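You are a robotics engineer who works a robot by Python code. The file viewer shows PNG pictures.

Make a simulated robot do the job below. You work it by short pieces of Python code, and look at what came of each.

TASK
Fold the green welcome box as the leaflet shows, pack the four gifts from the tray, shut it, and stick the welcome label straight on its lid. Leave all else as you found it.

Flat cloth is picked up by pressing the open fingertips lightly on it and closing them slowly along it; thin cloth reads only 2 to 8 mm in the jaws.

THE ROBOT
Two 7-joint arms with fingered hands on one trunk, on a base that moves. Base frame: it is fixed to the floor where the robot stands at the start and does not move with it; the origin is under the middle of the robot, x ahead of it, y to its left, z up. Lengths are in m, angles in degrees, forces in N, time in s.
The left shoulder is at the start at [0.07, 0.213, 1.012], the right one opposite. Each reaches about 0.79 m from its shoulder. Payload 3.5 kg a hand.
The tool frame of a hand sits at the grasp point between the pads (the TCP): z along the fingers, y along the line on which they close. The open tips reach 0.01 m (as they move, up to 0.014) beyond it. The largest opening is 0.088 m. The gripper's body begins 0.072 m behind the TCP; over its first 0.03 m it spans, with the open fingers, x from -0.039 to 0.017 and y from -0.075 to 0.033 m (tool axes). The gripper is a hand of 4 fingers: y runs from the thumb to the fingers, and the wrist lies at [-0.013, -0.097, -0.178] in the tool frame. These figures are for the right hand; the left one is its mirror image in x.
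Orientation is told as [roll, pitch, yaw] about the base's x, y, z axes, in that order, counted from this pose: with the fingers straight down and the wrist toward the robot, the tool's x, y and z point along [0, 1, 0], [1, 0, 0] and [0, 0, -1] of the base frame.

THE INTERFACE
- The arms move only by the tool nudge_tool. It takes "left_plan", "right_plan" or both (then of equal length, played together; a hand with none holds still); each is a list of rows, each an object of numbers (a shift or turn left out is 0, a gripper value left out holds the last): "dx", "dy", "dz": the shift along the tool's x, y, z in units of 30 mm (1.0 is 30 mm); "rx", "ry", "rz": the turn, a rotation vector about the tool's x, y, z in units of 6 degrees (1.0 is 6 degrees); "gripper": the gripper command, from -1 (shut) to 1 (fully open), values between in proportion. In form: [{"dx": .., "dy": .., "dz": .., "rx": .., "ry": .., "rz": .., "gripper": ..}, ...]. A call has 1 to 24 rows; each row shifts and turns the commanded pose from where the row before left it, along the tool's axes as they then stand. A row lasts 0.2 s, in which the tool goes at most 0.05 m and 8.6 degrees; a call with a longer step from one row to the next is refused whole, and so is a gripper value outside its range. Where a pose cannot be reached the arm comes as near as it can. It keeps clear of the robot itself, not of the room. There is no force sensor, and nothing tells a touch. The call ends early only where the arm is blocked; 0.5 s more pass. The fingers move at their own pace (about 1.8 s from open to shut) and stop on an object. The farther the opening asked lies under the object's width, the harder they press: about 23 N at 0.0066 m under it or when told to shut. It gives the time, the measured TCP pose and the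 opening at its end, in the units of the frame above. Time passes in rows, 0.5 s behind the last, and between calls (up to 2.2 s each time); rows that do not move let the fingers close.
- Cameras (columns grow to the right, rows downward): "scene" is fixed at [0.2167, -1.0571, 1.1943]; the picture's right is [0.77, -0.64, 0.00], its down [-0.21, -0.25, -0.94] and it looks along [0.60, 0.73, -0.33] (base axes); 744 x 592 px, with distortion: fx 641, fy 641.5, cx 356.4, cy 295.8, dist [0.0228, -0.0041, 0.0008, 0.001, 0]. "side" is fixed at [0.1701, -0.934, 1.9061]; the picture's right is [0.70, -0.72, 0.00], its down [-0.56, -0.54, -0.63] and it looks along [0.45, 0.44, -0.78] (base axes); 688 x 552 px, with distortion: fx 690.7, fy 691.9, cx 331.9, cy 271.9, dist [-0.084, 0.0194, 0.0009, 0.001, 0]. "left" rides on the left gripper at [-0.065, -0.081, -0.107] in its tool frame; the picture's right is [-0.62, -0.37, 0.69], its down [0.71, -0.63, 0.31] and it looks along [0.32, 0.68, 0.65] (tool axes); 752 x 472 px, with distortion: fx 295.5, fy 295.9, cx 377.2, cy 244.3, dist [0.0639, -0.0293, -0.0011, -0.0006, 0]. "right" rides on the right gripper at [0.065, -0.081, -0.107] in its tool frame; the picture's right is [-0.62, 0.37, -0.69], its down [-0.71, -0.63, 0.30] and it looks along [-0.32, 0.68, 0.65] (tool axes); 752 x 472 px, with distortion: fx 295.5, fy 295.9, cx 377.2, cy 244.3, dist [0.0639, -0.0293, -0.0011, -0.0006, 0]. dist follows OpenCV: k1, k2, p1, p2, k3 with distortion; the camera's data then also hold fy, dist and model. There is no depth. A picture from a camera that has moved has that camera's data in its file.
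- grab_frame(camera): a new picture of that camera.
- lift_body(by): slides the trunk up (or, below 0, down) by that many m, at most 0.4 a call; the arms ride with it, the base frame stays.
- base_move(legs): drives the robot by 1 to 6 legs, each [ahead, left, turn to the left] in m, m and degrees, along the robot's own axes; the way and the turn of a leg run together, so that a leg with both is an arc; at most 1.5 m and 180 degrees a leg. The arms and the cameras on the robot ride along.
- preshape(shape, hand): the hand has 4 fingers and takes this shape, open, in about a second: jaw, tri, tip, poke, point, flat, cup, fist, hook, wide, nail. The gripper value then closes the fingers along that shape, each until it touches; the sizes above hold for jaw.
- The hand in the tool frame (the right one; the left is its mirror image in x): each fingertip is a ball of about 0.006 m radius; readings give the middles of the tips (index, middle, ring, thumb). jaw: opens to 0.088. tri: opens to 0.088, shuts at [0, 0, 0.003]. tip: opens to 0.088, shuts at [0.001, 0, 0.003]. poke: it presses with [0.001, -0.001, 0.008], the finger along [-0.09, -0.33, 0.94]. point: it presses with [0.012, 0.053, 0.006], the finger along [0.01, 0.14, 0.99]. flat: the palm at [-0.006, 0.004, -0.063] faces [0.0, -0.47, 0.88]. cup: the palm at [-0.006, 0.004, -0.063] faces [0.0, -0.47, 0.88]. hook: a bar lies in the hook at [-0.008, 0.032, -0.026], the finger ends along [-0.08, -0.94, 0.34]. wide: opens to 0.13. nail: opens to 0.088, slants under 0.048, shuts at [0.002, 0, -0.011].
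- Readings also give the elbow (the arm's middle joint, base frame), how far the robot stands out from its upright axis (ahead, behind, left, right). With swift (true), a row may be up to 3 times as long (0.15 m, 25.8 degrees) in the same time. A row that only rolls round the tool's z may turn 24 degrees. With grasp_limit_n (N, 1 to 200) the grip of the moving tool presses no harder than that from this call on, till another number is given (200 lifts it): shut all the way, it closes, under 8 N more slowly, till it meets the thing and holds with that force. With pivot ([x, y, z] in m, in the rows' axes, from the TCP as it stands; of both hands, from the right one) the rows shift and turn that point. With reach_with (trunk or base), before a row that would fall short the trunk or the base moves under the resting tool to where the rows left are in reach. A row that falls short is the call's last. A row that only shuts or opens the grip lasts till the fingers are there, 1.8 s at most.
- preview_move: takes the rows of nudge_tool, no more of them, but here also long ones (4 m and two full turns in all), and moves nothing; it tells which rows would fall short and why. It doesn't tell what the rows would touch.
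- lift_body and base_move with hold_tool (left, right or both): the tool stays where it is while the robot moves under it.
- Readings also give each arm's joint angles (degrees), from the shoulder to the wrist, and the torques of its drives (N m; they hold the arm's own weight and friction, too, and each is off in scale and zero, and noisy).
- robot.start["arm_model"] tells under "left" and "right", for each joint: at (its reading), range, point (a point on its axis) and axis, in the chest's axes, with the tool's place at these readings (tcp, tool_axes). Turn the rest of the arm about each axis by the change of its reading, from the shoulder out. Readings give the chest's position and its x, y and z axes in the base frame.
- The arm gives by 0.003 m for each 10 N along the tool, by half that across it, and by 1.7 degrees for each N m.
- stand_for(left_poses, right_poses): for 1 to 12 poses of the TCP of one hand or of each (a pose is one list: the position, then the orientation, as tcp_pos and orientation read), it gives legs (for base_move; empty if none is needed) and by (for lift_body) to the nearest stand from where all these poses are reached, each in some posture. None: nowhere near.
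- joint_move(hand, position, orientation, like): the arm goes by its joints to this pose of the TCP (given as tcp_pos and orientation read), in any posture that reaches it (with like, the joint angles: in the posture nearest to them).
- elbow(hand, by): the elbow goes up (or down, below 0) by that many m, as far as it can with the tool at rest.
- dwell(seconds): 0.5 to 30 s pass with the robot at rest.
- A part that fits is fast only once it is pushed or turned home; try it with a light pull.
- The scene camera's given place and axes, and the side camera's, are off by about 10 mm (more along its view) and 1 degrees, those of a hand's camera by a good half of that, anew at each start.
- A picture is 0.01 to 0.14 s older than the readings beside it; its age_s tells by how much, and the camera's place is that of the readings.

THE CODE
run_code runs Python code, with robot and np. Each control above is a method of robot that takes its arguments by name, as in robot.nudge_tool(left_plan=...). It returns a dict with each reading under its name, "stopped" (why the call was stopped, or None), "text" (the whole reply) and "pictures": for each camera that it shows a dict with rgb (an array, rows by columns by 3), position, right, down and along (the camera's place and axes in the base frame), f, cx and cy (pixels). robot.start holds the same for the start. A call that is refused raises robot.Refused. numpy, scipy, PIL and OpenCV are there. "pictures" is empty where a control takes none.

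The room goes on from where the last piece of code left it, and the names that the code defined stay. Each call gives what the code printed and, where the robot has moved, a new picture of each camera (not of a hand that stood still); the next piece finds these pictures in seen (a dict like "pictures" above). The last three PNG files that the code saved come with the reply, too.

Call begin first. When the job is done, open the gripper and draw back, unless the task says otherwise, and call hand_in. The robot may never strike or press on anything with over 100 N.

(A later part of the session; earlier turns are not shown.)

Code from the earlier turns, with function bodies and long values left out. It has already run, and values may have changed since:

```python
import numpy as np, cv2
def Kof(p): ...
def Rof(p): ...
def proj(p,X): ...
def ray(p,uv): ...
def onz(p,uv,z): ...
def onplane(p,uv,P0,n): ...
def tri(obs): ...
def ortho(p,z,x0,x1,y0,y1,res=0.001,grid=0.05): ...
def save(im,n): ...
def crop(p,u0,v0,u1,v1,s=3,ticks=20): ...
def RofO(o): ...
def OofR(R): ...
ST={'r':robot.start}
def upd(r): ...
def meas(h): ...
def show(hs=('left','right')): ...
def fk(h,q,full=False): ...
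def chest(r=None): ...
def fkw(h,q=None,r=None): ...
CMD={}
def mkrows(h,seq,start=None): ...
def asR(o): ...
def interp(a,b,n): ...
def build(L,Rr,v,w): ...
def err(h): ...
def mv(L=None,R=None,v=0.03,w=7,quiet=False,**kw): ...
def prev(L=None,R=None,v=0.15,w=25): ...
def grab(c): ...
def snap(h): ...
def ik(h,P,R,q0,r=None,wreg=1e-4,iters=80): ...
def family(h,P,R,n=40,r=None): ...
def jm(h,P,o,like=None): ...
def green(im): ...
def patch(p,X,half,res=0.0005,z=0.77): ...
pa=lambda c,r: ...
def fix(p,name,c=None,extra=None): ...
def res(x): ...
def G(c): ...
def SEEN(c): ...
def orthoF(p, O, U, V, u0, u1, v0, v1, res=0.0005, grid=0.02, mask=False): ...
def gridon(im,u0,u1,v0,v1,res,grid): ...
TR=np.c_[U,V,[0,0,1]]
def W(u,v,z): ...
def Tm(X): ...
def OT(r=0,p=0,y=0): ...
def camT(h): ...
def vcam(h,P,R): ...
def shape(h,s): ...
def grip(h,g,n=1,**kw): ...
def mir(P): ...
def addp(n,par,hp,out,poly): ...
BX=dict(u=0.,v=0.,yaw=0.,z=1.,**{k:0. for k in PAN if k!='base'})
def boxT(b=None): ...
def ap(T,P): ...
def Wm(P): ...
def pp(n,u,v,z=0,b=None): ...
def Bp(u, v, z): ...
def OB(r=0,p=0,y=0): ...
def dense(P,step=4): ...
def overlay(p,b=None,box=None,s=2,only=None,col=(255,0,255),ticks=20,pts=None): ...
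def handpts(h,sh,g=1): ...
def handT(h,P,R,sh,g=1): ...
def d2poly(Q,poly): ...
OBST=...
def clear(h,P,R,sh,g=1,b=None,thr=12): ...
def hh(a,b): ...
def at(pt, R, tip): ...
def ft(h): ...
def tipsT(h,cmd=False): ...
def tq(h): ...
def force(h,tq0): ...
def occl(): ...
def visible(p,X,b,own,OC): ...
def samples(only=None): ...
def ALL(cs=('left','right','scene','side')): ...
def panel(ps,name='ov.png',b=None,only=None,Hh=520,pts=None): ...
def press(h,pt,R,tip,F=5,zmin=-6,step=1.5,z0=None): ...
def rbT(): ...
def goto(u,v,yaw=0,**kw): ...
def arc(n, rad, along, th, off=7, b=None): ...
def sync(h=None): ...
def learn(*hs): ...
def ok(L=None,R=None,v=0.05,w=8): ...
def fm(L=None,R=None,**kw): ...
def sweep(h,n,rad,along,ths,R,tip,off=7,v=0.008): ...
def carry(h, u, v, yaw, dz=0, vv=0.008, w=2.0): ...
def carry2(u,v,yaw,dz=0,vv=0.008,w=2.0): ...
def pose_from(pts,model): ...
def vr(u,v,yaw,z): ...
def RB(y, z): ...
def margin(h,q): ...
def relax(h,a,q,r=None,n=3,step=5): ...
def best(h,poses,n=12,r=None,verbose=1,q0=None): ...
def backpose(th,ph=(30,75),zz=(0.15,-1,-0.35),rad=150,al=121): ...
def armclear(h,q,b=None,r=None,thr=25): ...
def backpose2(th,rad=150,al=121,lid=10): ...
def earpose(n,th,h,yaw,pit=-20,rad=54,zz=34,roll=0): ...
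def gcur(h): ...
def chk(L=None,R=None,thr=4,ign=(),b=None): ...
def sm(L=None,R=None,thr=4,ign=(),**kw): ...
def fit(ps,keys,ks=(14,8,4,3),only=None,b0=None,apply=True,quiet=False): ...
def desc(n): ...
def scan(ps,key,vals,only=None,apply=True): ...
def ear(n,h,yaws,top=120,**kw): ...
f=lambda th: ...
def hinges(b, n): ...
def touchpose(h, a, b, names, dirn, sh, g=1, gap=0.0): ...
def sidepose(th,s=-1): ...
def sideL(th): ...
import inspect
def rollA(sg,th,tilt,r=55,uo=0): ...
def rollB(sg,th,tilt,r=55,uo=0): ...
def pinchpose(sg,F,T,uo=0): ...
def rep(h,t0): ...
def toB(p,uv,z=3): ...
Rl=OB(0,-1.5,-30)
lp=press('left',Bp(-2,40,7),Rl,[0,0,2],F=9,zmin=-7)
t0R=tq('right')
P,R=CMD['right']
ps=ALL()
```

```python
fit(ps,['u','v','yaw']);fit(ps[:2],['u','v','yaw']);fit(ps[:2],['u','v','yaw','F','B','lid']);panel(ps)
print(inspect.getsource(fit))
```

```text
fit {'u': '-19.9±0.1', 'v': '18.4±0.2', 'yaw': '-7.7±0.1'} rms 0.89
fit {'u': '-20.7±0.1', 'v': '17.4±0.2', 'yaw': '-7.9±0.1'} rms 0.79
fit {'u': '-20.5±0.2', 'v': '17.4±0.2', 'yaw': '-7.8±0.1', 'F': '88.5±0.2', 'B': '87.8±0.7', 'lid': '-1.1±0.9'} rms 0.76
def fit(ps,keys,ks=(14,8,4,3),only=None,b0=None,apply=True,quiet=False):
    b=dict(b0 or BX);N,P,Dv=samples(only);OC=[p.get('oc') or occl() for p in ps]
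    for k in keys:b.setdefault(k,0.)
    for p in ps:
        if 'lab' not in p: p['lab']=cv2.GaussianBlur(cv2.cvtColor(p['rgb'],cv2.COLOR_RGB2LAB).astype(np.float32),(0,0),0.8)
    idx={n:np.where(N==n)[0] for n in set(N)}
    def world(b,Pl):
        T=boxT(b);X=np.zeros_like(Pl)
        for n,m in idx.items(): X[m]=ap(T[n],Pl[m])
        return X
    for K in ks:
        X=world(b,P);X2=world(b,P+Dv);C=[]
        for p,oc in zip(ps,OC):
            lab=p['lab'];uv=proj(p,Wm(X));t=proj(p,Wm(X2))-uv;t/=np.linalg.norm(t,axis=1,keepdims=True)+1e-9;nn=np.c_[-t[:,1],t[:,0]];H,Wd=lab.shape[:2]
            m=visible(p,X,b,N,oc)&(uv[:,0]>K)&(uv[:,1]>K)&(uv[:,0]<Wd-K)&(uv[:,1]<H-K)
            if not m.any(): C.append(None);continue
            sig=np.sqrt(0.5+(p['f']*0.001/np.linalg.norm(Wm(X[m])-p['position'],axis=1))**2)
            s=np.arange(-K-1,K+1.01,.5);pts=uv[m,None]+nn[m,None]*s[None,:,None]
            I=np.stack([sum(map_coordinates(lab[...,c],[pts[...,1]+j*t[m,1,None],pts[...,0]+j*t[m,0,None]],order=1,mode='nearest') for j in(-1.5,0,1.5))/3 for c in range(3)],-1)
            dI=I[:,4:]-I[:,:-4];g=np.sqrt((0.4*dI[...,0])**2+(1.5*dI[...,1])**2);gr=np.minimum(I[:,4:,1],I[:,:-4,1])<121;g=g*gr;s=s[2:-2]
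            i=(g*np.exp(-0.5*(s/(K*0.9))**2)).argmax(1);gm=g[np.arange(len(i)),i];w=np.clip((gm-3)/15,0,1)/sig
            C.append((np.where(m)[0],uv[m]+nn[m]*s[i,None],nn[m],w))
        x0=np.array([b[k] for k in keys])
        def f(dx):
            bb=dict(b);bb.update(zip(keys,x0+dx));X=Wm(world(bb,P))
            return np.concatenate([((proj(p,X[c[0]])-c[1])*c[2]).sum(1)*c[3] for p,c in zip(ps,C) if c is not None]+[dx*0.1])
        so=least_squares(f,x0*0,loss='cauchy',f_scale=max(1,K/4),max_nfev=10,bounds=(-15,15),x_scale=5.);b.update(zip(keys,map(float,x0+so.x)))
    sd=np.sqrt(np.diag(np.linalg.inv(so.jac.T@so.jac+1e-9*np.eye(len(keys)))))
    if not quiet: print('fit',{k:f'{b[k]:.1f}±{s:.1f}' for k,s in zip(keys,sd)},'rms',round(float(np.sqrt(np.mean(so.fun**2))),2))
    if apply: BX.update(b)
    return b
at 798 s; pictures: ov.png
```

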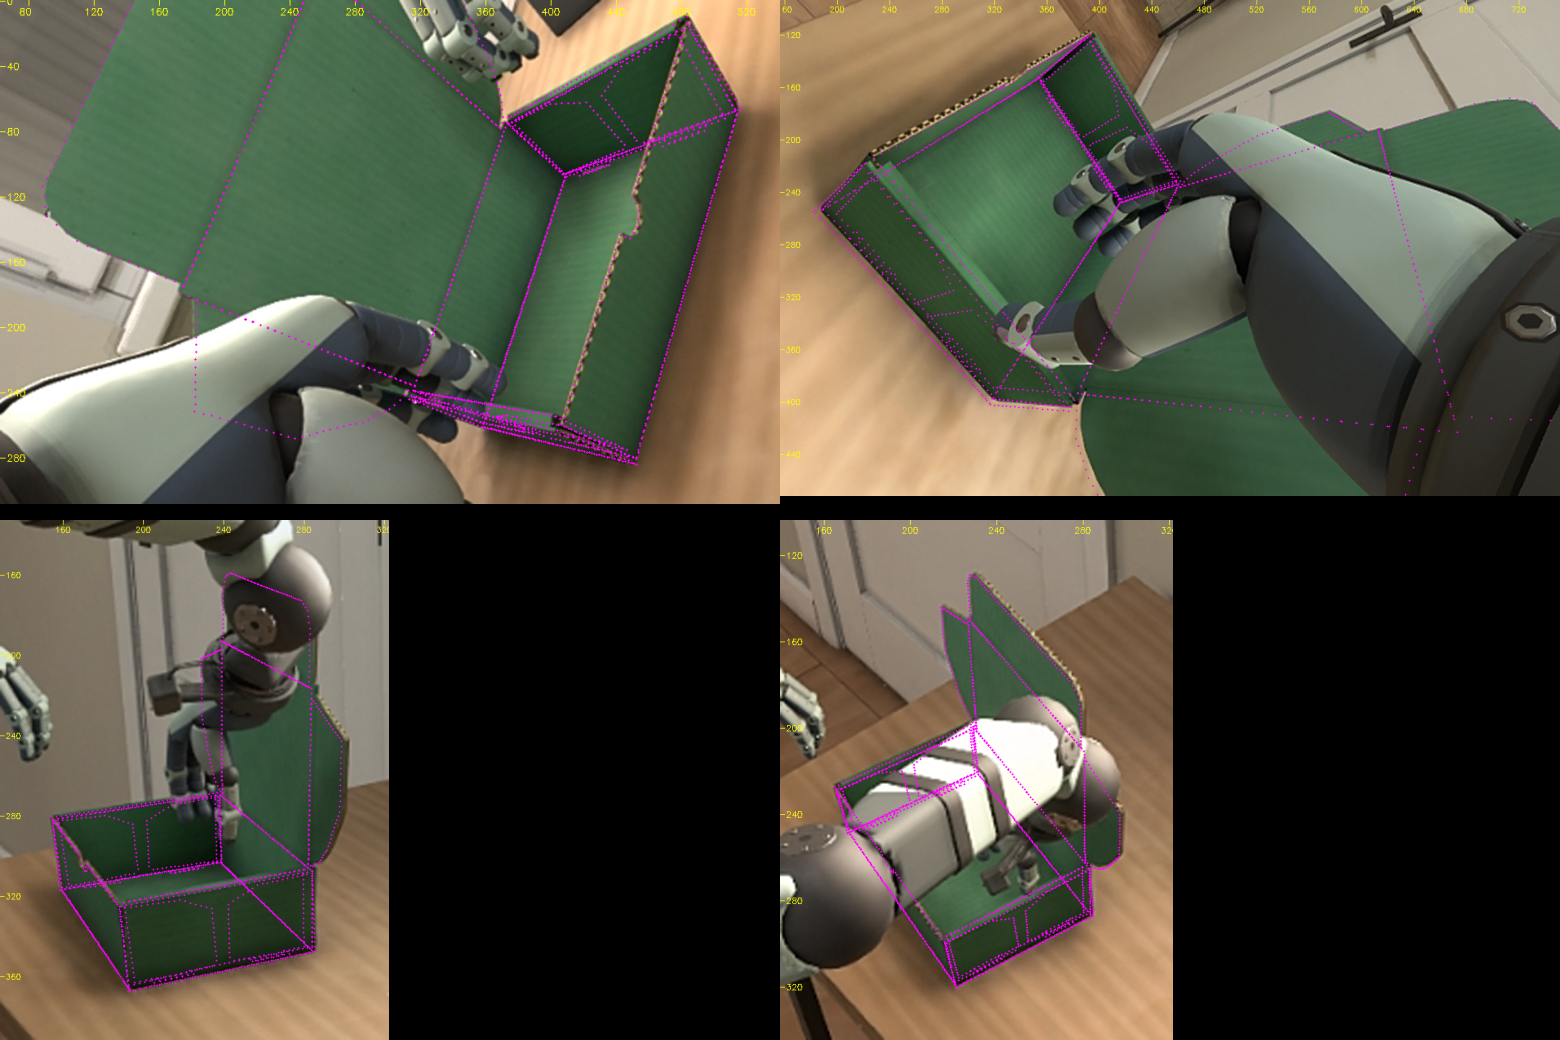

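```python
print(OBST)
sm(R=[at([-70,-110,190],OT(0,0,60),[0,0,2]),at([-130,-130,200],OT(0,0,10),[0,0,2])],L=at([-150,230,200],OT(0,0,-20),[0,0,2]))
goto(-590,-200,0)
show()
```

```text
{'table': ([-194.5, -760, -25], [380, 254.5, 0]), 'disp': ([-20, -425, 0], [105, -300, 75]), 'label': ([-38, -405, 70], [85, -320, 79]), 'leaflet': ([190, -690, 0], [380, -258, 280])}
left [0.5709, 0.0981, 0.9643] [0.2, 0.0, -23.3] gap 0.0744 err mm [ 0.5 -2.2 -0.5] deg [ 0.2 -0.1 -0. ]
right [0.568, -0.2591, 0.963] [0.0, 0.0, 6.8] gap 0.0429 err mm [-1.8  1.2 -1.8] deg [0.  0.  0.1]
base [-587.5408 -204.7642    0.1834] None
left [0.589, -0.1777, 0.9637] [0.2, -0.1, -23.2] gap 0.0744 jaw q [119.7, 47.7, 57.7, 125.3, 49.0, 19.6, -38.3] elb [0.3955, 0.0901, 1.2754]
right [0.5862, -0.5374, 0.9628] [0.0, 0.1, 7.0] gap 0.0429 jaw q [94.1, 56.1, 91.5, 120.7, 70.2, 25.4, -39.8] elb [0.343, -0.7658, 1.193]
t 803.7 stopped None base [0.1087, -0.3087, -3.1] chest [0.1091, -0.3099, 1.1809]
at 804 s; pictures: scene, right, left, side
```

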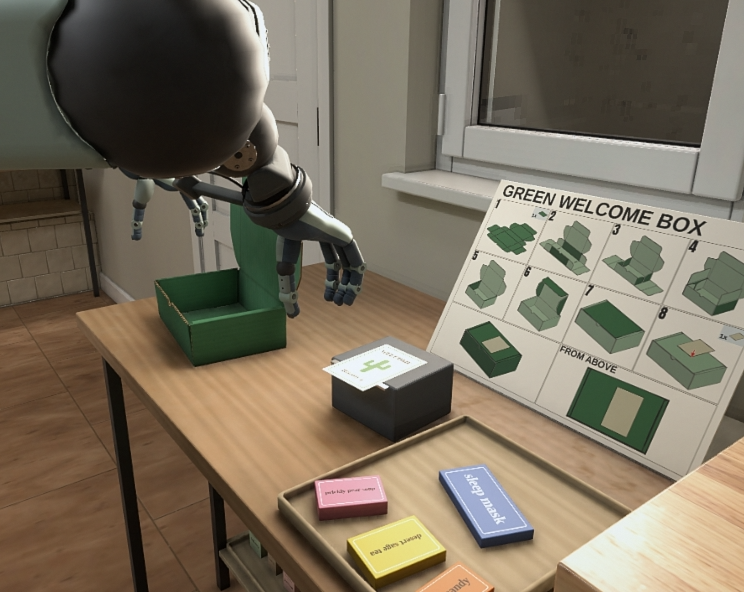

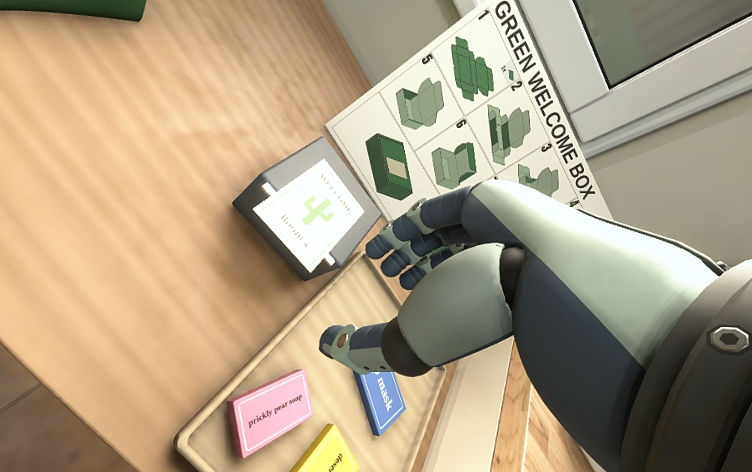

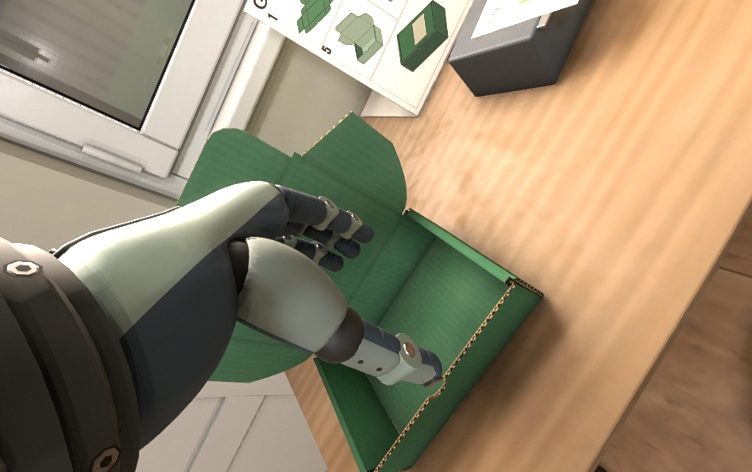

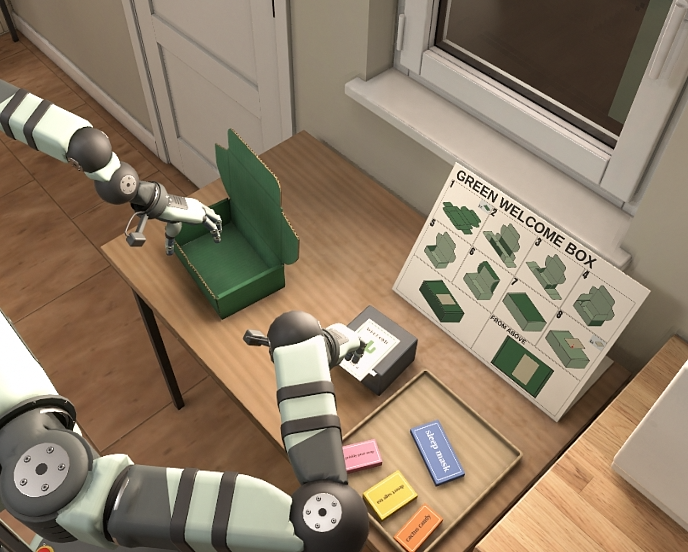

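```python
ps=ALL();pl,pr,psc,psd=ps
save(np.hstack([crop(psc,260,392,744,592,s=2),cv2.resize(crop(psd,300,352,688,552,s=2),(776,400))]),'a.png')
X,e=tri([(psc,(557,562)),(psd,(477,543))]);print(Tm(X),e)
def orthoT(p,z,u0,u1,v0,v1,res=0.5,grid=20):
    us=np.arange(u1,u0,-res);vs=np.arange(v1,v0,-res);U,V=np.meshgrid(us,vs,indexing='ij')
    uv=proj(p,Wm(np.c_[U.ravel(),V.ravel(),np.full(U.size,z)])).reshape(*U.shape,2).astype(np.float32)
    im=cv2.remap(p['rgb'],uv[...,0],uv[...,1],cv2.INTER_CUBIC)
    if grid:
        for x in np.arange(np.ceil(u0/grid)*grid,u1,grid):
            r=int(round((u1-x)/res));cv2.putText(im,f'{x:.0f}',(2,r+4),0,0.38,(255,0,0),1)
            for y in np.arange(np.ceil(v0/grid)*grid,v1,grid): cv2.drawMarker(im,(int(round((v1-y)/res)),r),(255,0,0),cv2.MARKER_CROSS,4,1)
        for y in np.arange(np.ceil(v0/grid)*grid,v1,grid*2): cv2.putText(im,f'{y:.0f}',(int(round((v1-y)/res))-16,12),0,0.38,(255,0,0),1)
    return im
save(np.hstack([orthoT(p,22,-210,130,-760,-400,res=0.7) for p in (pr,psc,psd)]),'b.png')
```

```text
[-105.9833 -734.538   110.5449] [0.0002, 0.0002]
at 804 s; pictures: a.png, b.png
```

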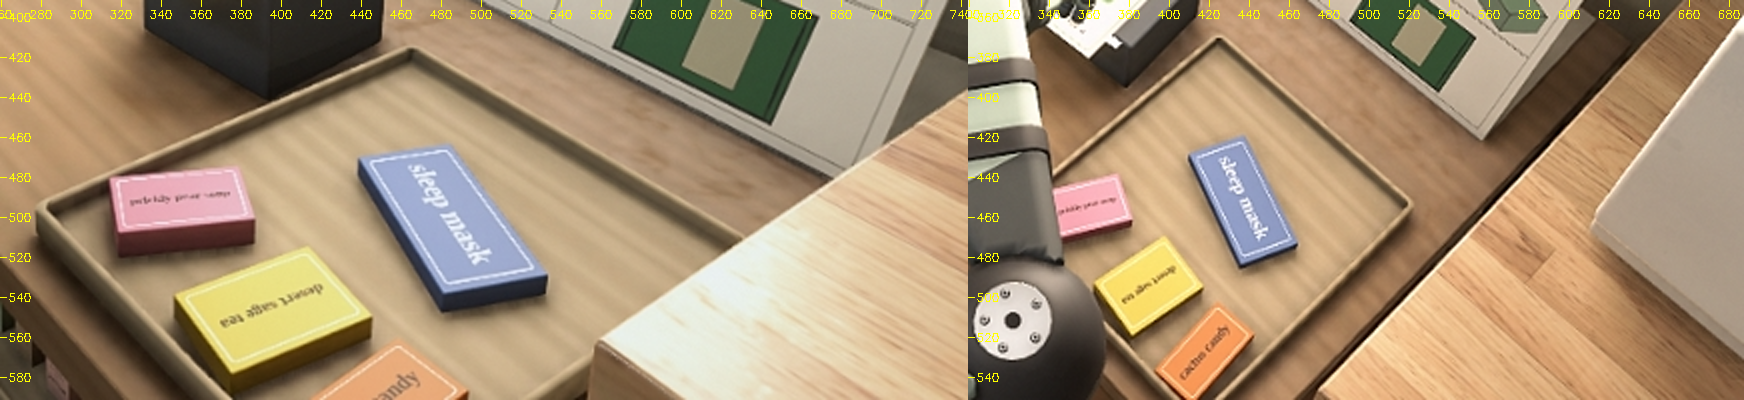

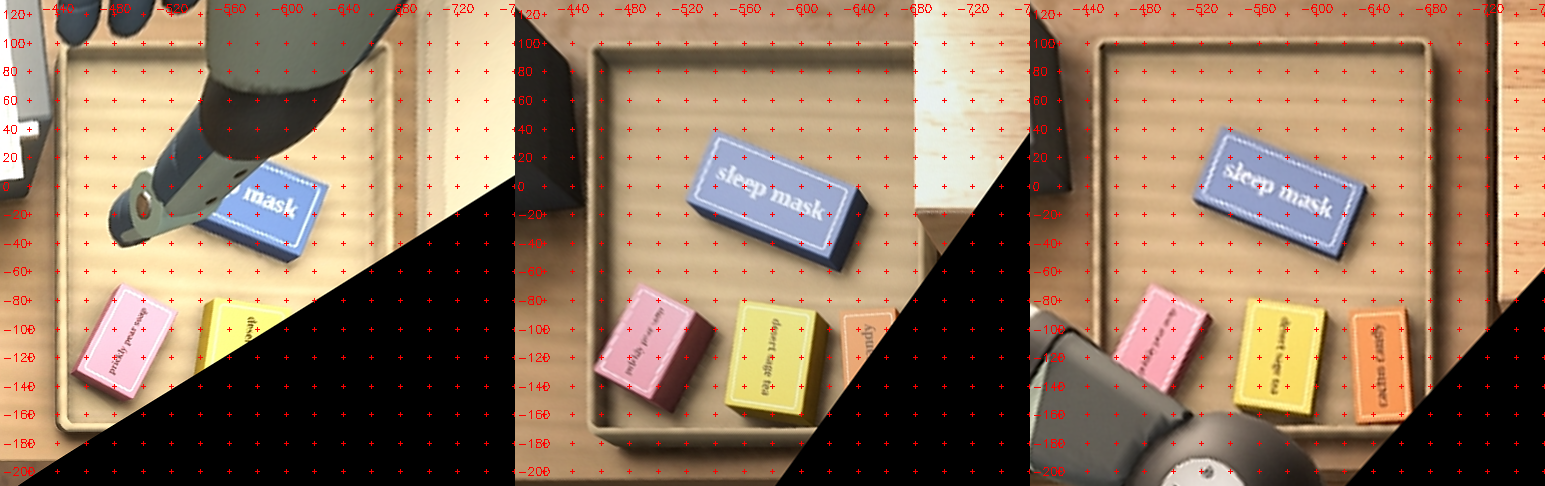

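```python
OBST['counter']=([-125,-1400,-700],[500,-728,112])
OBST['rimL']=([-174,-454,0],[103,-443,18]);OBST['rimR']=([-174,-682,0],[103,-670,18]);OBST['rimF']=([-176,-682,0],[-165,-443,18])
grip('right',1)
V=[at([-70,-600,170],OT(0,12,0),[0,0,2]),at([-40,-630,130],OT(0,15,-30),[0,0,2]),at([-150,-620,130],OT(0,10,-90),[0,0,2])]
print(best('right',V,q0=ST['r']['right_joint angles']))
GP=[]
for a in V:
    sm(R=a,thr=25);upd(robot.dwell(seconds=0.5));GP.append(G('right'));print(ST['r']['right_joint angles'],Tm(ST['r']['right_elbow']))
save(np.vstack([np.hstack([GP[0]['rgb'],GP[1]['rgb']]),np.hstack([GP[2]['rgb'],pr['rgb']])]),'a.png')
```

```text
right 14 [108.  64.  66.  88.  60.   2. -66.] [124.  44.  28. 102.  70.   2.  48.] 455
[108.2752  64.3824  66.2878  88.4373  60.1448   2.1774 -65.6806]
right [0.6041, -0.7307, 0.9344] [0.2, 11.7, -3.3] gap 0.0806 err mm [ 0.9  2.3 -0.4] deg [ 0.2 -0.3 -0.1]
[94.2, 66.4, 87.5, 88.2, 67.6, 7.6, -69.2] [-372.7478 -675.134   428.8   ]
right [0.6316, -0.7638, 0.8949] [0.2, 14.9, -33.2] gap 0.0806 err mm [0.2 1.1 0.2] deg [ 0.1 -0.2  0. ]
[91.0, 56.6, 84.0, 71.3, 69.2, 13.3, -46.6] [-333.7969 -650.4626  416.6   ]
right [0.5208, -0.7494, 0.8961] [-0.1, 9.9, -93.5] gap 0.0806 err mm [-0.9 -0.7  1.3] deg [-0.1  0.1 -0.2]
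[114.0, 52.7, 47.7, 100.4, 84.1, 9.5, 44.7] [-329.6806 -638.4071  480.2   ]
at 821 s; pictures: scene, right, side, a.png
```

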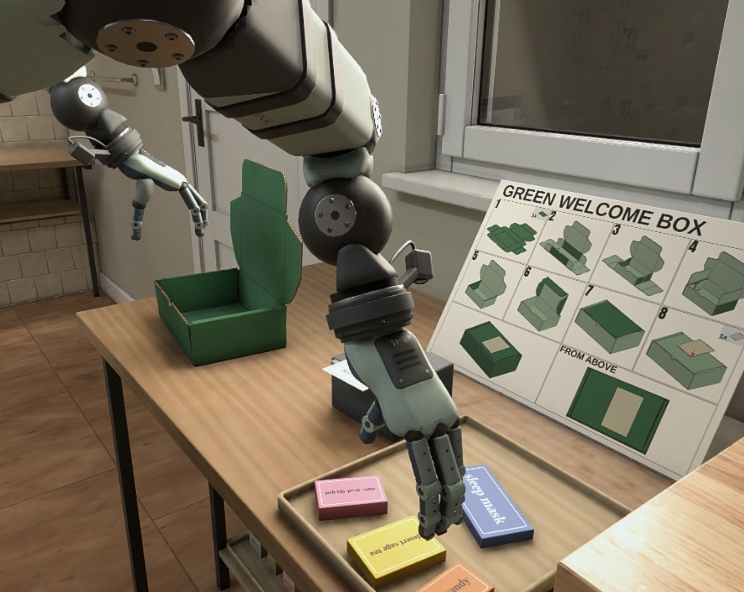

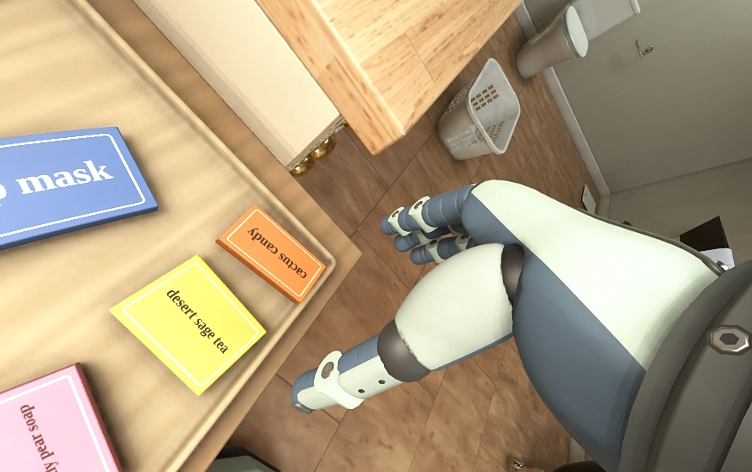

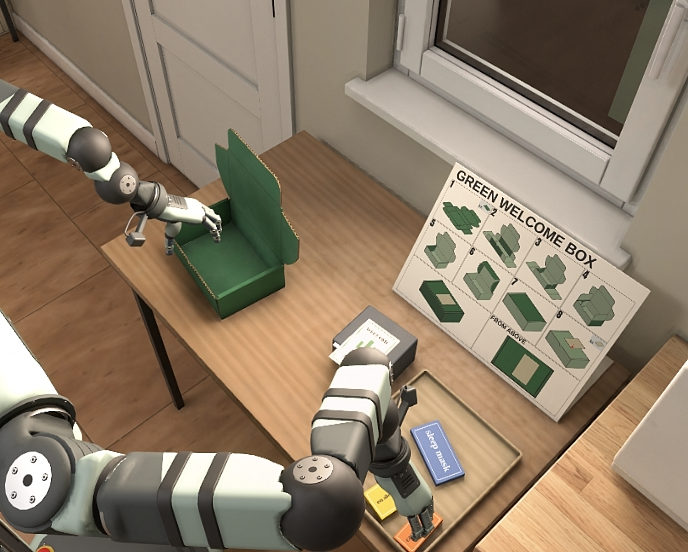

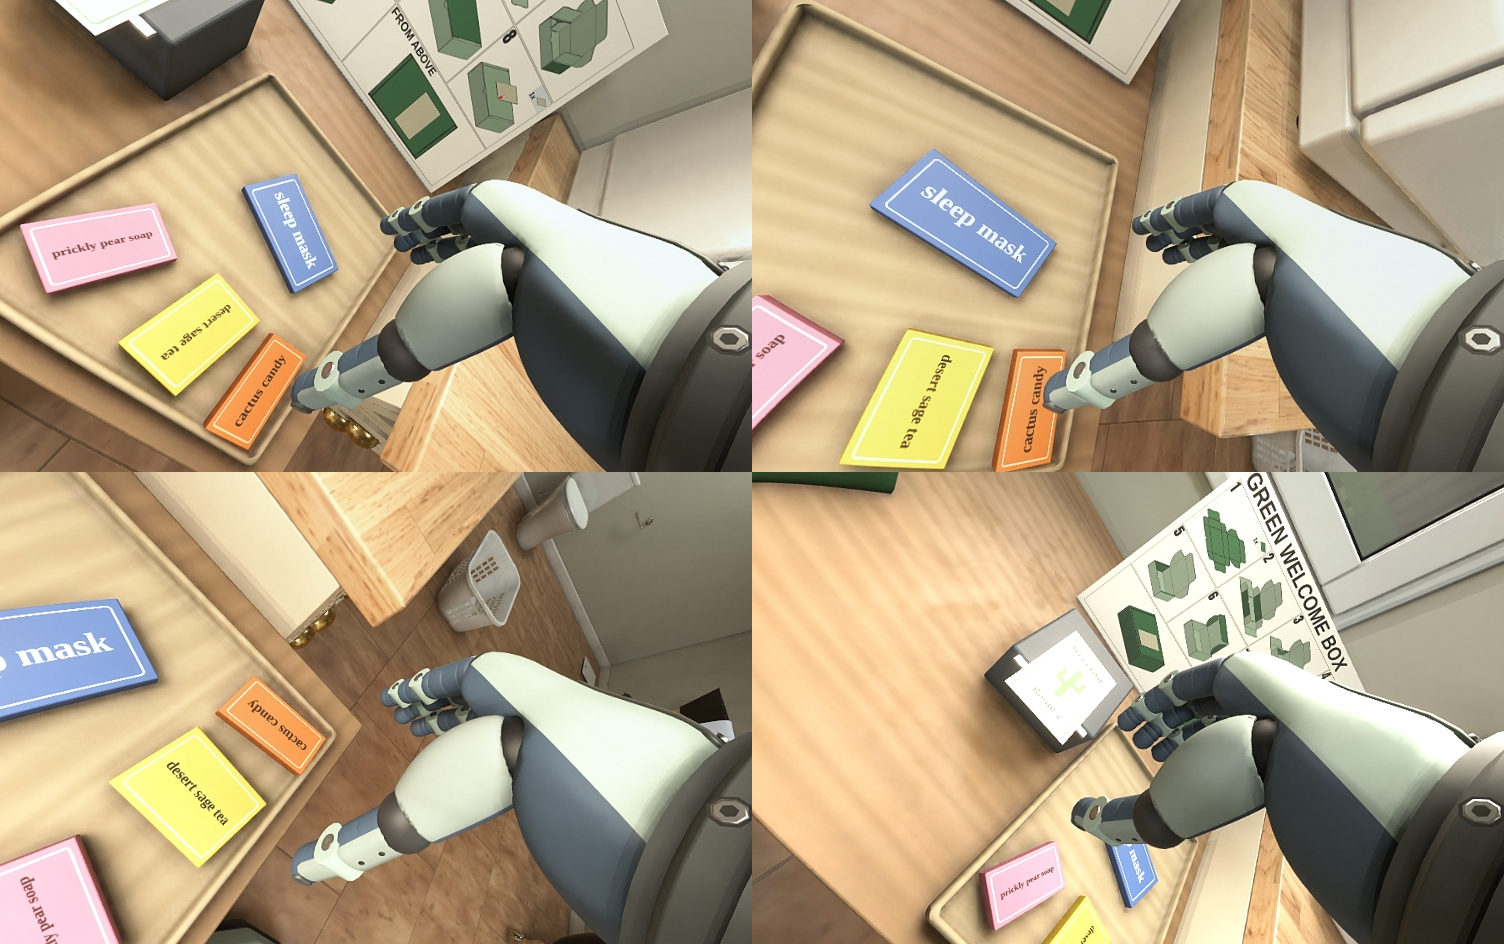

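```python
from scipy.spatial import ConvexHull
from scipy.optimize import least_squares
def gmask(p,n):
    hsv=cv2.cvtColor(p['rgb'],cv2.COLOR_RGB2HSV).astype(int);H,S,Vv=hsv[...,0],hsv[...,1],hsv[...,2]
    m={'blue':(H>100)&(H<122)&(S>70),'pink':((H>160)|(H<3))&(S>45),'yellow':(H>=24)&(H<36)&(S>110),'orange':(H>=6)&(H<16)&(S>155)&(Vv>120)}[n]
    return m.astype(np.uint8)
def corners(g):
    u,v,a,L,Wd,z1,z0=g;c,s=np.cos(np.radians(a)),np.sin(np.radians(a))
    return np.array([[u+c*i*L/2-s*j*Wd/2,v+s*i*L/2+c*j*Wd/2,z] for z in(z1,z0) for i,j in((1,1),(1,-1),(-1,-1),(-1,1))])
def sdist(poly,pts):
    h=ConvexHull(poly);return (pts@h.equations[:,:2].T+h.equations[:,2]).max(1)
def gfit(n,g0,views,free=range(7),pad=10):
    g0=np.array(g0,float);D=[]
    for p in views:
        uv=proj(p,Wm(corners(g0)))
        if uv.min()<-2000: continue
        H,Wd=p['rgb'].shape[:2];reg=np.zeros((H,Wd),np.uint8);cv2.fillConvexPoly(reg,cv2.convexHull(uv.astype(np.int32)),1);reg=cv2.dilate(reg,np.ones((2*pad+1,)*2,np.uint8))
        m=cv2.morphologyEx(gmask(p,n)*reg,cv2.MORPH_OPEN,np.ones((2,2),np.uint8));m=cv2.morphologyEx(m,cv2.MORPH_CLOSE,np.ones((5,5),np.uint8))
        cs,_=cv2.findContours(m,cv2.RETR_EXTERNAL,cv2.CHAIN_APPROX_NONE)
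        if not cs: continue
        c=max(cs,key=cv2.contourArea)[:,0].astype(float)-0.5;c=c[(c[:,0]>2)&(c[:,1]>2)&(c[:,0]<Wd-4)&(c[:,1]<H-4)]
        if len(c)<40: continue
        r=ray(p,c);A=np.array([p['right'],p['down'],p['along']]);q=r@A.T;D.append((p,A,q[:,:2]/q[:,2:]*p['f']))
    free=list(free)
    def f(x):
        g=g0.copy();g[free]=x;X=Wm(corners(g));o=[]
        for p,A,q in D:
            Y=(X-p['position'])@A.T;o.append(sdist(Y[:,:2]/Y[:,2:]*p['f'],q)+0.5)
        return np.concatenate(o)
    so=least_squares(f,g0[free],loss='cauchy',f_scale=3);so=least_squares(f,so.x,loss='cauchy',f_scale=1);g=g0.copy();g[free]=so.x
    print(n,np.round(g,1),'med',np.round(np.median(abs(so.fun)),2),len(D));return g
GI={'pink':[-108,-488,-27,70,42,24,4],'yellow':[-120,-575,-6,75,50,22,4],'orange':[-124,-642,3,78,36,20,4],'blue':[-5,-575,67,105,55,18,4]}
for n in GI:
    GI[n]=gfit(n,GI[n],GP+[pr]);gfit(n,GI[n],GP)
def gdraw(p,GI):
    im=p['rgb'].copy()
    for n,g in GI.items():
        C=corners(g)
        for i,j in[(0,1),(1,2),(2,3),(3,0),(4,5),(5,6),(6,7),(7,4),(0,4),(1,5),(2,6),(3,7)]:
            for q in proj(p,Wm(np.linspace(C[i],C[j],12))):
                if q[0]>-100: cv2.circle(im,(int(round(q[0])),int(round(q[1]))),0,(0,0,0),-1)
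    return im
save(np.hstack([cv2.resize(gdraw(p,GI)[100:,:400],None,fx=1.6,fy=1.6,interpolation=cv2.INTER_CUBIC) for p in GP]),'a.png')
save(np.hstack([orthoT(p,18,-210,130,-760,-400,res=0.7) for p in GP]),'b.png')
```

```text
pink [-112.9 -488.1  -27.2   57.9   43.8   10.2   18.4] med 1.81 3
pink [-115.2 -505.1  -27.4   41.6   28.6  104.2  112.1] med 1.42 2
yellow [-118.5 -576.4   -8.5   71.2   53.5   18.8  -16.2] med 0.76 4
yellow [-118.5 -576.4   -8.5   71.    53.3   19.3  -17.1] med 0.69 3
orange [-123.2 -646.6    3.8   78.2   38.    22.6    7. ] med 0.63 3
orange [-123.2 -646.6    3.8   78.2   38.    22.6    7. ] med 0.63 3
blue [  -1.4 -575.8   68.   108.8   54.4   13.9   12.1] med 0.44 3
blue [  -2.5 -575.2   68.   106.4   52.9   19.6   15.3] med 0.26 2
at 821 s; pictures: a.png, b.png
```

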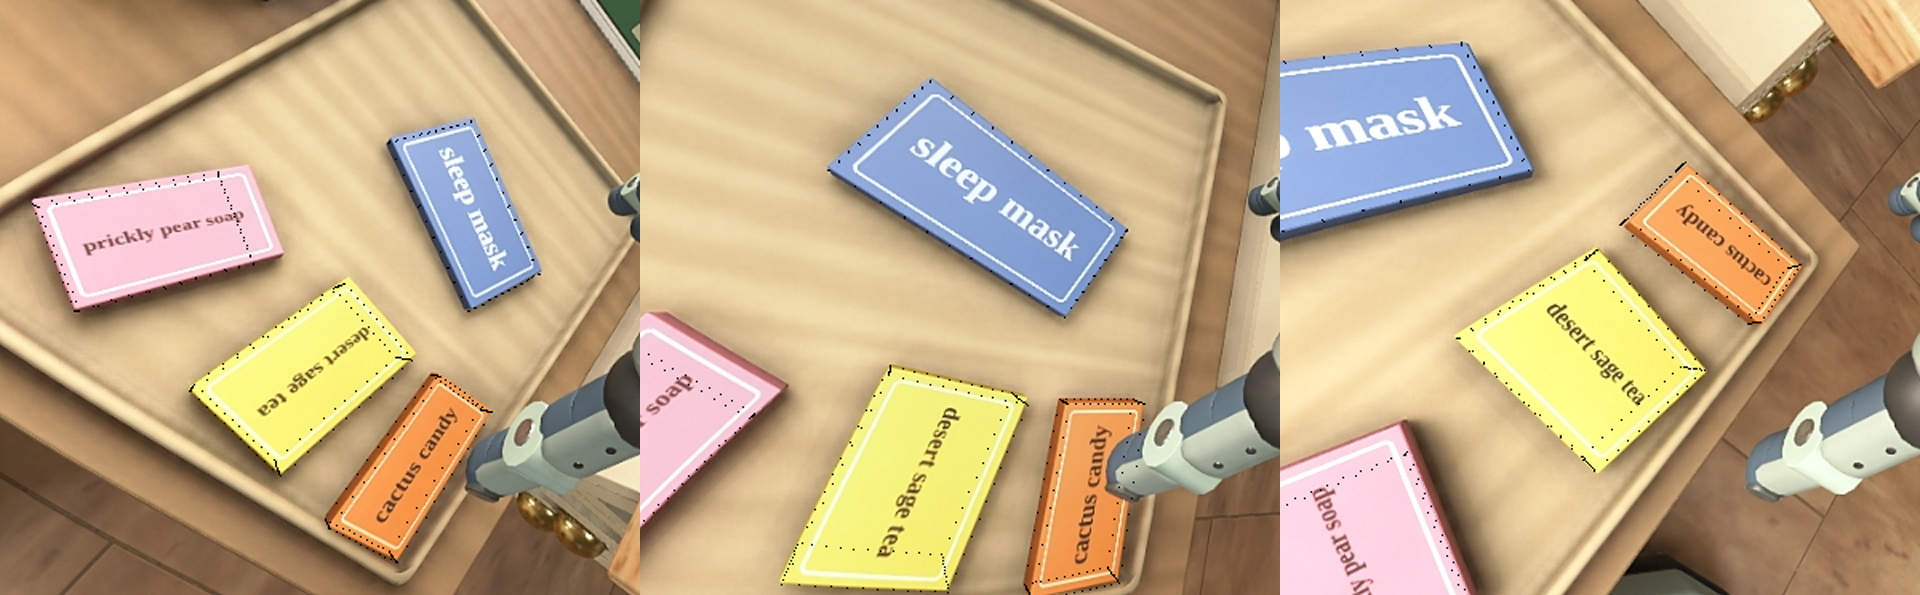

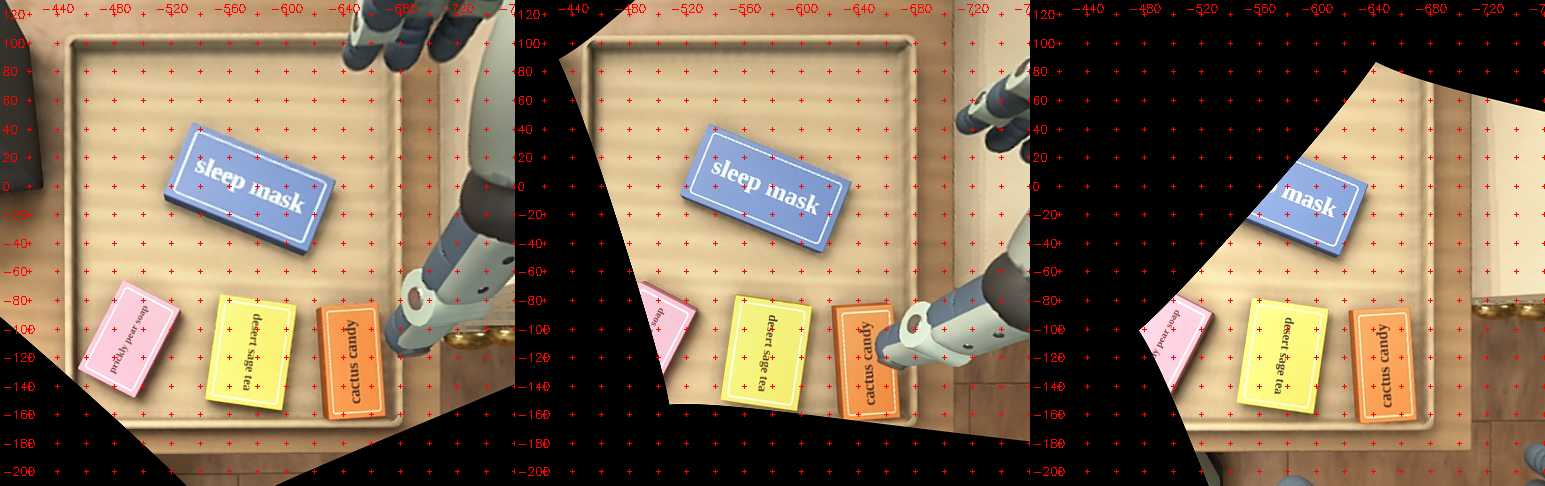

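```python
def gmask(p,n):
    hsv=cv2.cvtColor(p['rgb'],cv2.COLOR_RGB2HSV).astype(int);H,S,Vv=hsv[...,0],hsv[...,1],hsv[...,2]
    m={'blue':(H>100)&(H<122)&(S>50),'pink':((H>155)|(H<3))&(S>22),'yellow':(H>=24)&(H<36)&(S>100),'orange':(H>=6)&(H<16)&(S>155)&(Vv>120)}[n]
    return m.astype(np.uint8)
GI={'pink':[-108,-489,-27,68,42,25,4],'yellow':[-118.5,-576,-8,72,52,22,4],'orange':[-123,-646,3.8,78,38,21,4],'blue':[-2,-575.5,68,107,53,17,4]}
for n in GI:
    GI[n]=gfit(n,GI[n],GP+[pr],free=range(6))
    gfit(n,GI[n],[psc],free=[0,1,5],pad=14)
save(np.hstack([cv2.resize(gdraw(p,GI)[100:,:400],None,fx=1.6,fy=1.6,interpolation=cv2.INTER_CUBIC) for p in GP]),'a.png')
save(crop(gdraw(psc,GI),260,392,600,592,s=4),'b.png')
# rim height
for o in [[(psc,(466,416)),(psd,(425,371)),(GP[0],(270,74))],[(psd,(520,454)),(GP[1],(364,160))]]:
    X,e=tri(o);print(Tm(X),e)
```

```text
pink [-108.3 -490.6  -27.9   66.9   43.8   22.1    4. ] med 0.57 3
pink [-105.3 -485.4  -27.9   66.9   43.8   17.5    4. ] med 0.77 1
yellow [-117.8 -576.2   -8.4   72.7   54.3   18.5    4. ] med 0.56 4
yellow [-109.7 -564.1   -8.4   72.7   54.3    4.     4. ] med 0.74 1
orange [-123.4 -647.     3.8   78.    37.2   22.5    4. ] med 0.65 3
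Traceback (most recent call last):
  File "code95", line 8, in <module>
    gfit(n,GI[n],[psc],free=[0,1,5],pad=14)
    ~~~~^^^^^^^^^^^^^^^^^^^^^^^^^^^^^^^^^^^
  File "code94", line 30, in gfit
    so=least_squares(f,g0[free],loss='cauchy',f_scale=3);so=least_squares(f,so.x,loss='cauchy',f_scale=1);g=g0.copy();g[free]=so.x
  File "code94", line 29, in f
    return np.concatenate(o)
           ~~~~~~~~~~~~~~^^^
ValueError: need at least one array to concatenate
at 821 s; pictures: none, as the robot has not moved
```

```python
GI['blue']=gfit('blue',GI['blue'],GP+[pr],free=range(6))
save(np.hstack([cv2.resize(gdraw(p,GI)[100:,:400],None,fx=1.6,fy=1.6,interpolation=cv2.INTER_CUBIC) for p in GP]),'a.png')
save(crop(psc,260,442,580,592,s=5),'b.png')
def vh(p,top,bot,z0=4):
    B=onz(p,bot,Wm([0,0,z0])[2])[0];hs=np.arange(0,40,.2);e=np.linalg.norm(proj(p,B+np.c_[0*hs,0*hs,hs/1000])-top,axis=1);return hs[e.argmin()],np.round(Tm(B))
print(vh(psc,(317.5,504),(319,519.5)),vh(psc,(374.5,574),(375.5,587.5)),vh(psc,(480,538),(480.5,547.5)))
for o in [[(psc,(466,416)),(psd,(425,371)),(GP[0],(270,74))],[(psd,(520,454)),(GP[1],(364,160))]]:
    X,e=tri(o);print(Tm(X),e)
```

```text
blue [  -1.2 -575.7   68.   108.1   52.8   17.4    4. ] med 0.49 3
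(np.float64(18.8), array([-147., -490.,    4.])) (np.float64(14.8), array([-155., -594.,    4.])) (np.float64(11.0), array([ -44., -614.,    4.]))
[ 102.2281 -448.516    15.9487] [0.0012, 0.0011, 0.0004]
[ 100.7865 -676.0646   19.9004] [0.0007, 0.0007]
at 821 s; pictures: a.png, b.png
```

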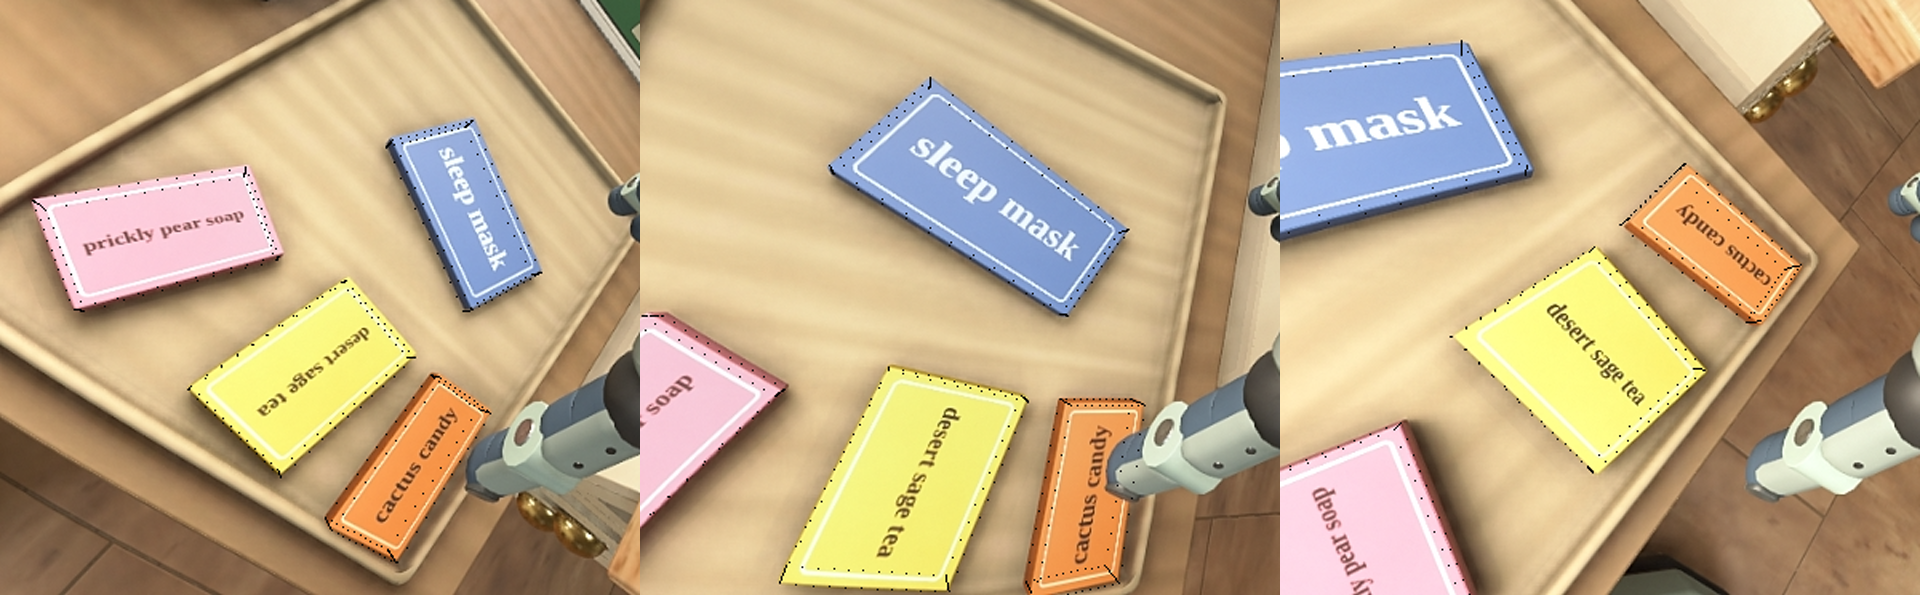

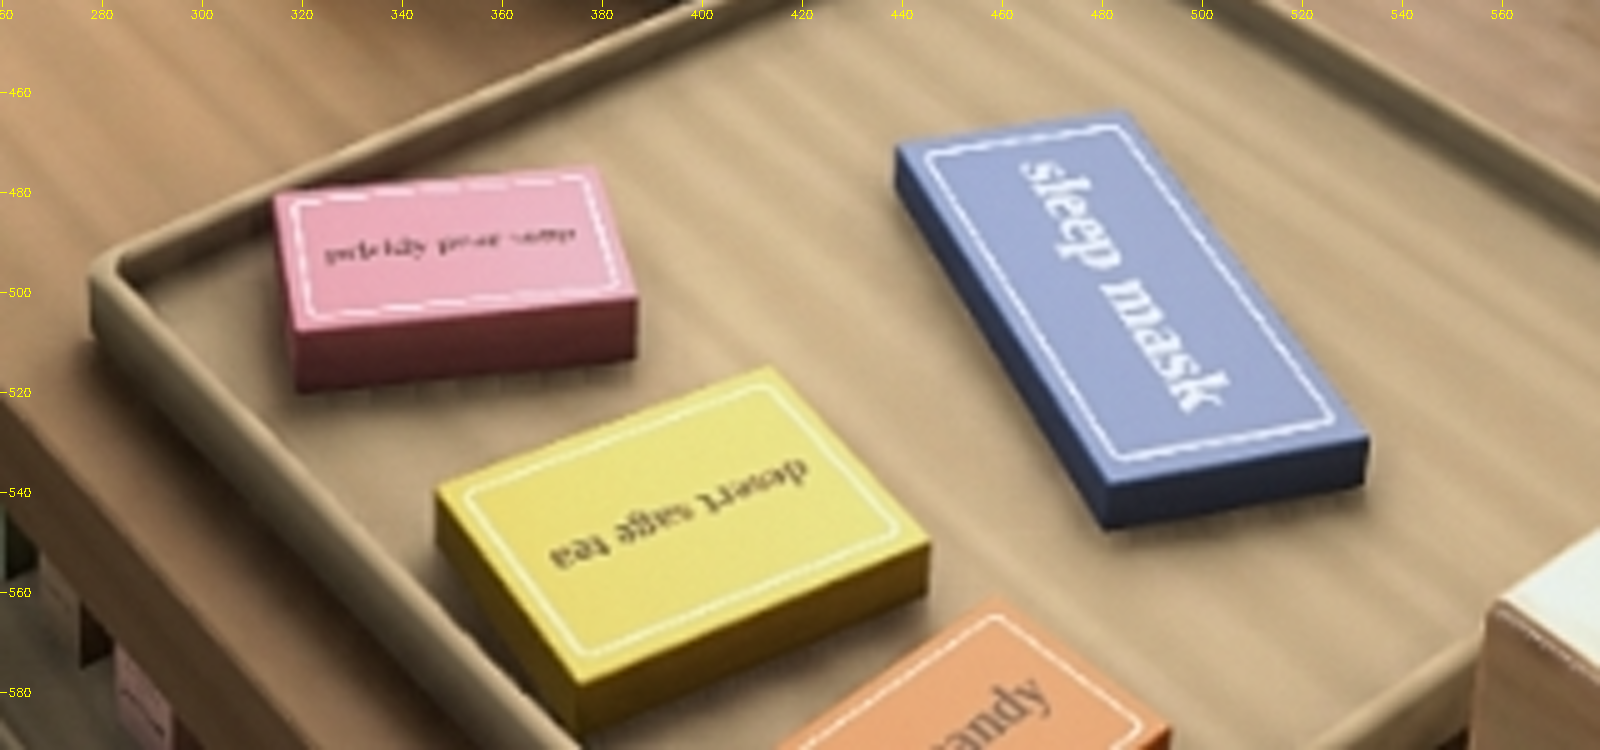

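```python
for n in GI: GI[n][6]=6
sm(L=at([-200,150,200],OT(0,0,-15),[0,0,2]))
ps=ALL(('left','scene','side'));fit(ps[:1],['u','v','yaw'],apply=False);fit(ps[1:],['u','v','yaw'],apply=False)
fit(ps[:1],['u','v','yaw']);panel(ps)
def gp(n,yo,z=13.5,dl=0):
    g=GI[n];a=np.radians(g[2]);return at([g[0]+dl*np.cos(a),g[1]+dl*np.sin(a),z],OT(0,0,g[2]+yo),[-3,0,4])
def up(a,dz): return (a[0]+[0,0,dz/1000],a[1])
q0=ST['r']['right_joint angles']
for n,yo,pl_ in(('blue',-90,(8,-42)),('pink',90,(8,38)),('pink',-90,(8,38)),('yellow',90,(8,38)),('yellow',-90,(8,38)),('orange',90,(8,-42)),('orange',-90,(8,-42))):
    a=gp(n,yo);b=at(Bp(*pl_,10),OB(0,0,90),[-3,0,4]);mid=at([-110,-300,150],OT(0,0,(GI[n][2]+yo+82)/2),[0,0,0])
    print(n,yo,clear('right',*a,'jaw',0.5),clear('right',*b,'jaw',0.5));best('right',[up(a,120),a,up(a,120),mid,up(b,120),b])
```

```text
left [0.5139, 0.0263, 0.9667] [0.0, -0.1, -18.4] gap 0.0744 err mm [-2.   3.   1.9] deg [-0.  -0.1 -0.1]
fit {'u': '-21.1±0.2', 'v': '17.9±0.1', 'yaw': '-7.6±0.1'} rms 0.56
fit {'u': '-17.9±0.2', 'v': '19.8±0.2', 'yaw': '-7.6±0.1'} rms 0.89
fit {'u': '-21.1±0.2', 'v': '17.9±0.1', 'yaw': '-7.6±0.1'} rms 0.56
blue -90 {'table': (9.2, 'index')} {'base': (3.8, 'index'), 'table': (5.8, 'index')}
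  right none
pink 90 {'table': (9.2, 'index'), 'rimL': (-6.0, 'index')} {'base': (3.8, 'index'), 'table': (5.8, 'index')}
  right none
pink -90 {'table': (9.2, 'index'), 'rimL': (-2.7, 'thumb')} {'base': (3.8, 'index'), 'table': (5.8, 'index')}
  right none
yellow 90 {'table': (9.2, 'index')} {'base': (3.8, 'index'), 'table': (5.8, 'index')}
  right none
yellow -90 {'table': (9.2, 'index')} {'base': (3.8, 'index'), 'table': (5.8, 'index')}
  right none
orange 90 {'table': (9.2, 'index'), 'counter': (3.9, 'flange'), 'rimR': (-2.1, 'thumb')} {'base': (3.8, 'index'), 'table': (5.8, 'index')}
  right none
orange -90 {'table': (9.2, 'index'), 'rimR': (-2.6, 'index')} {'base': (3.8, 'index'), 'table': (5.8, 'index')}
  right none
at 827 s; pictures: scene, left, side, ov.png
```

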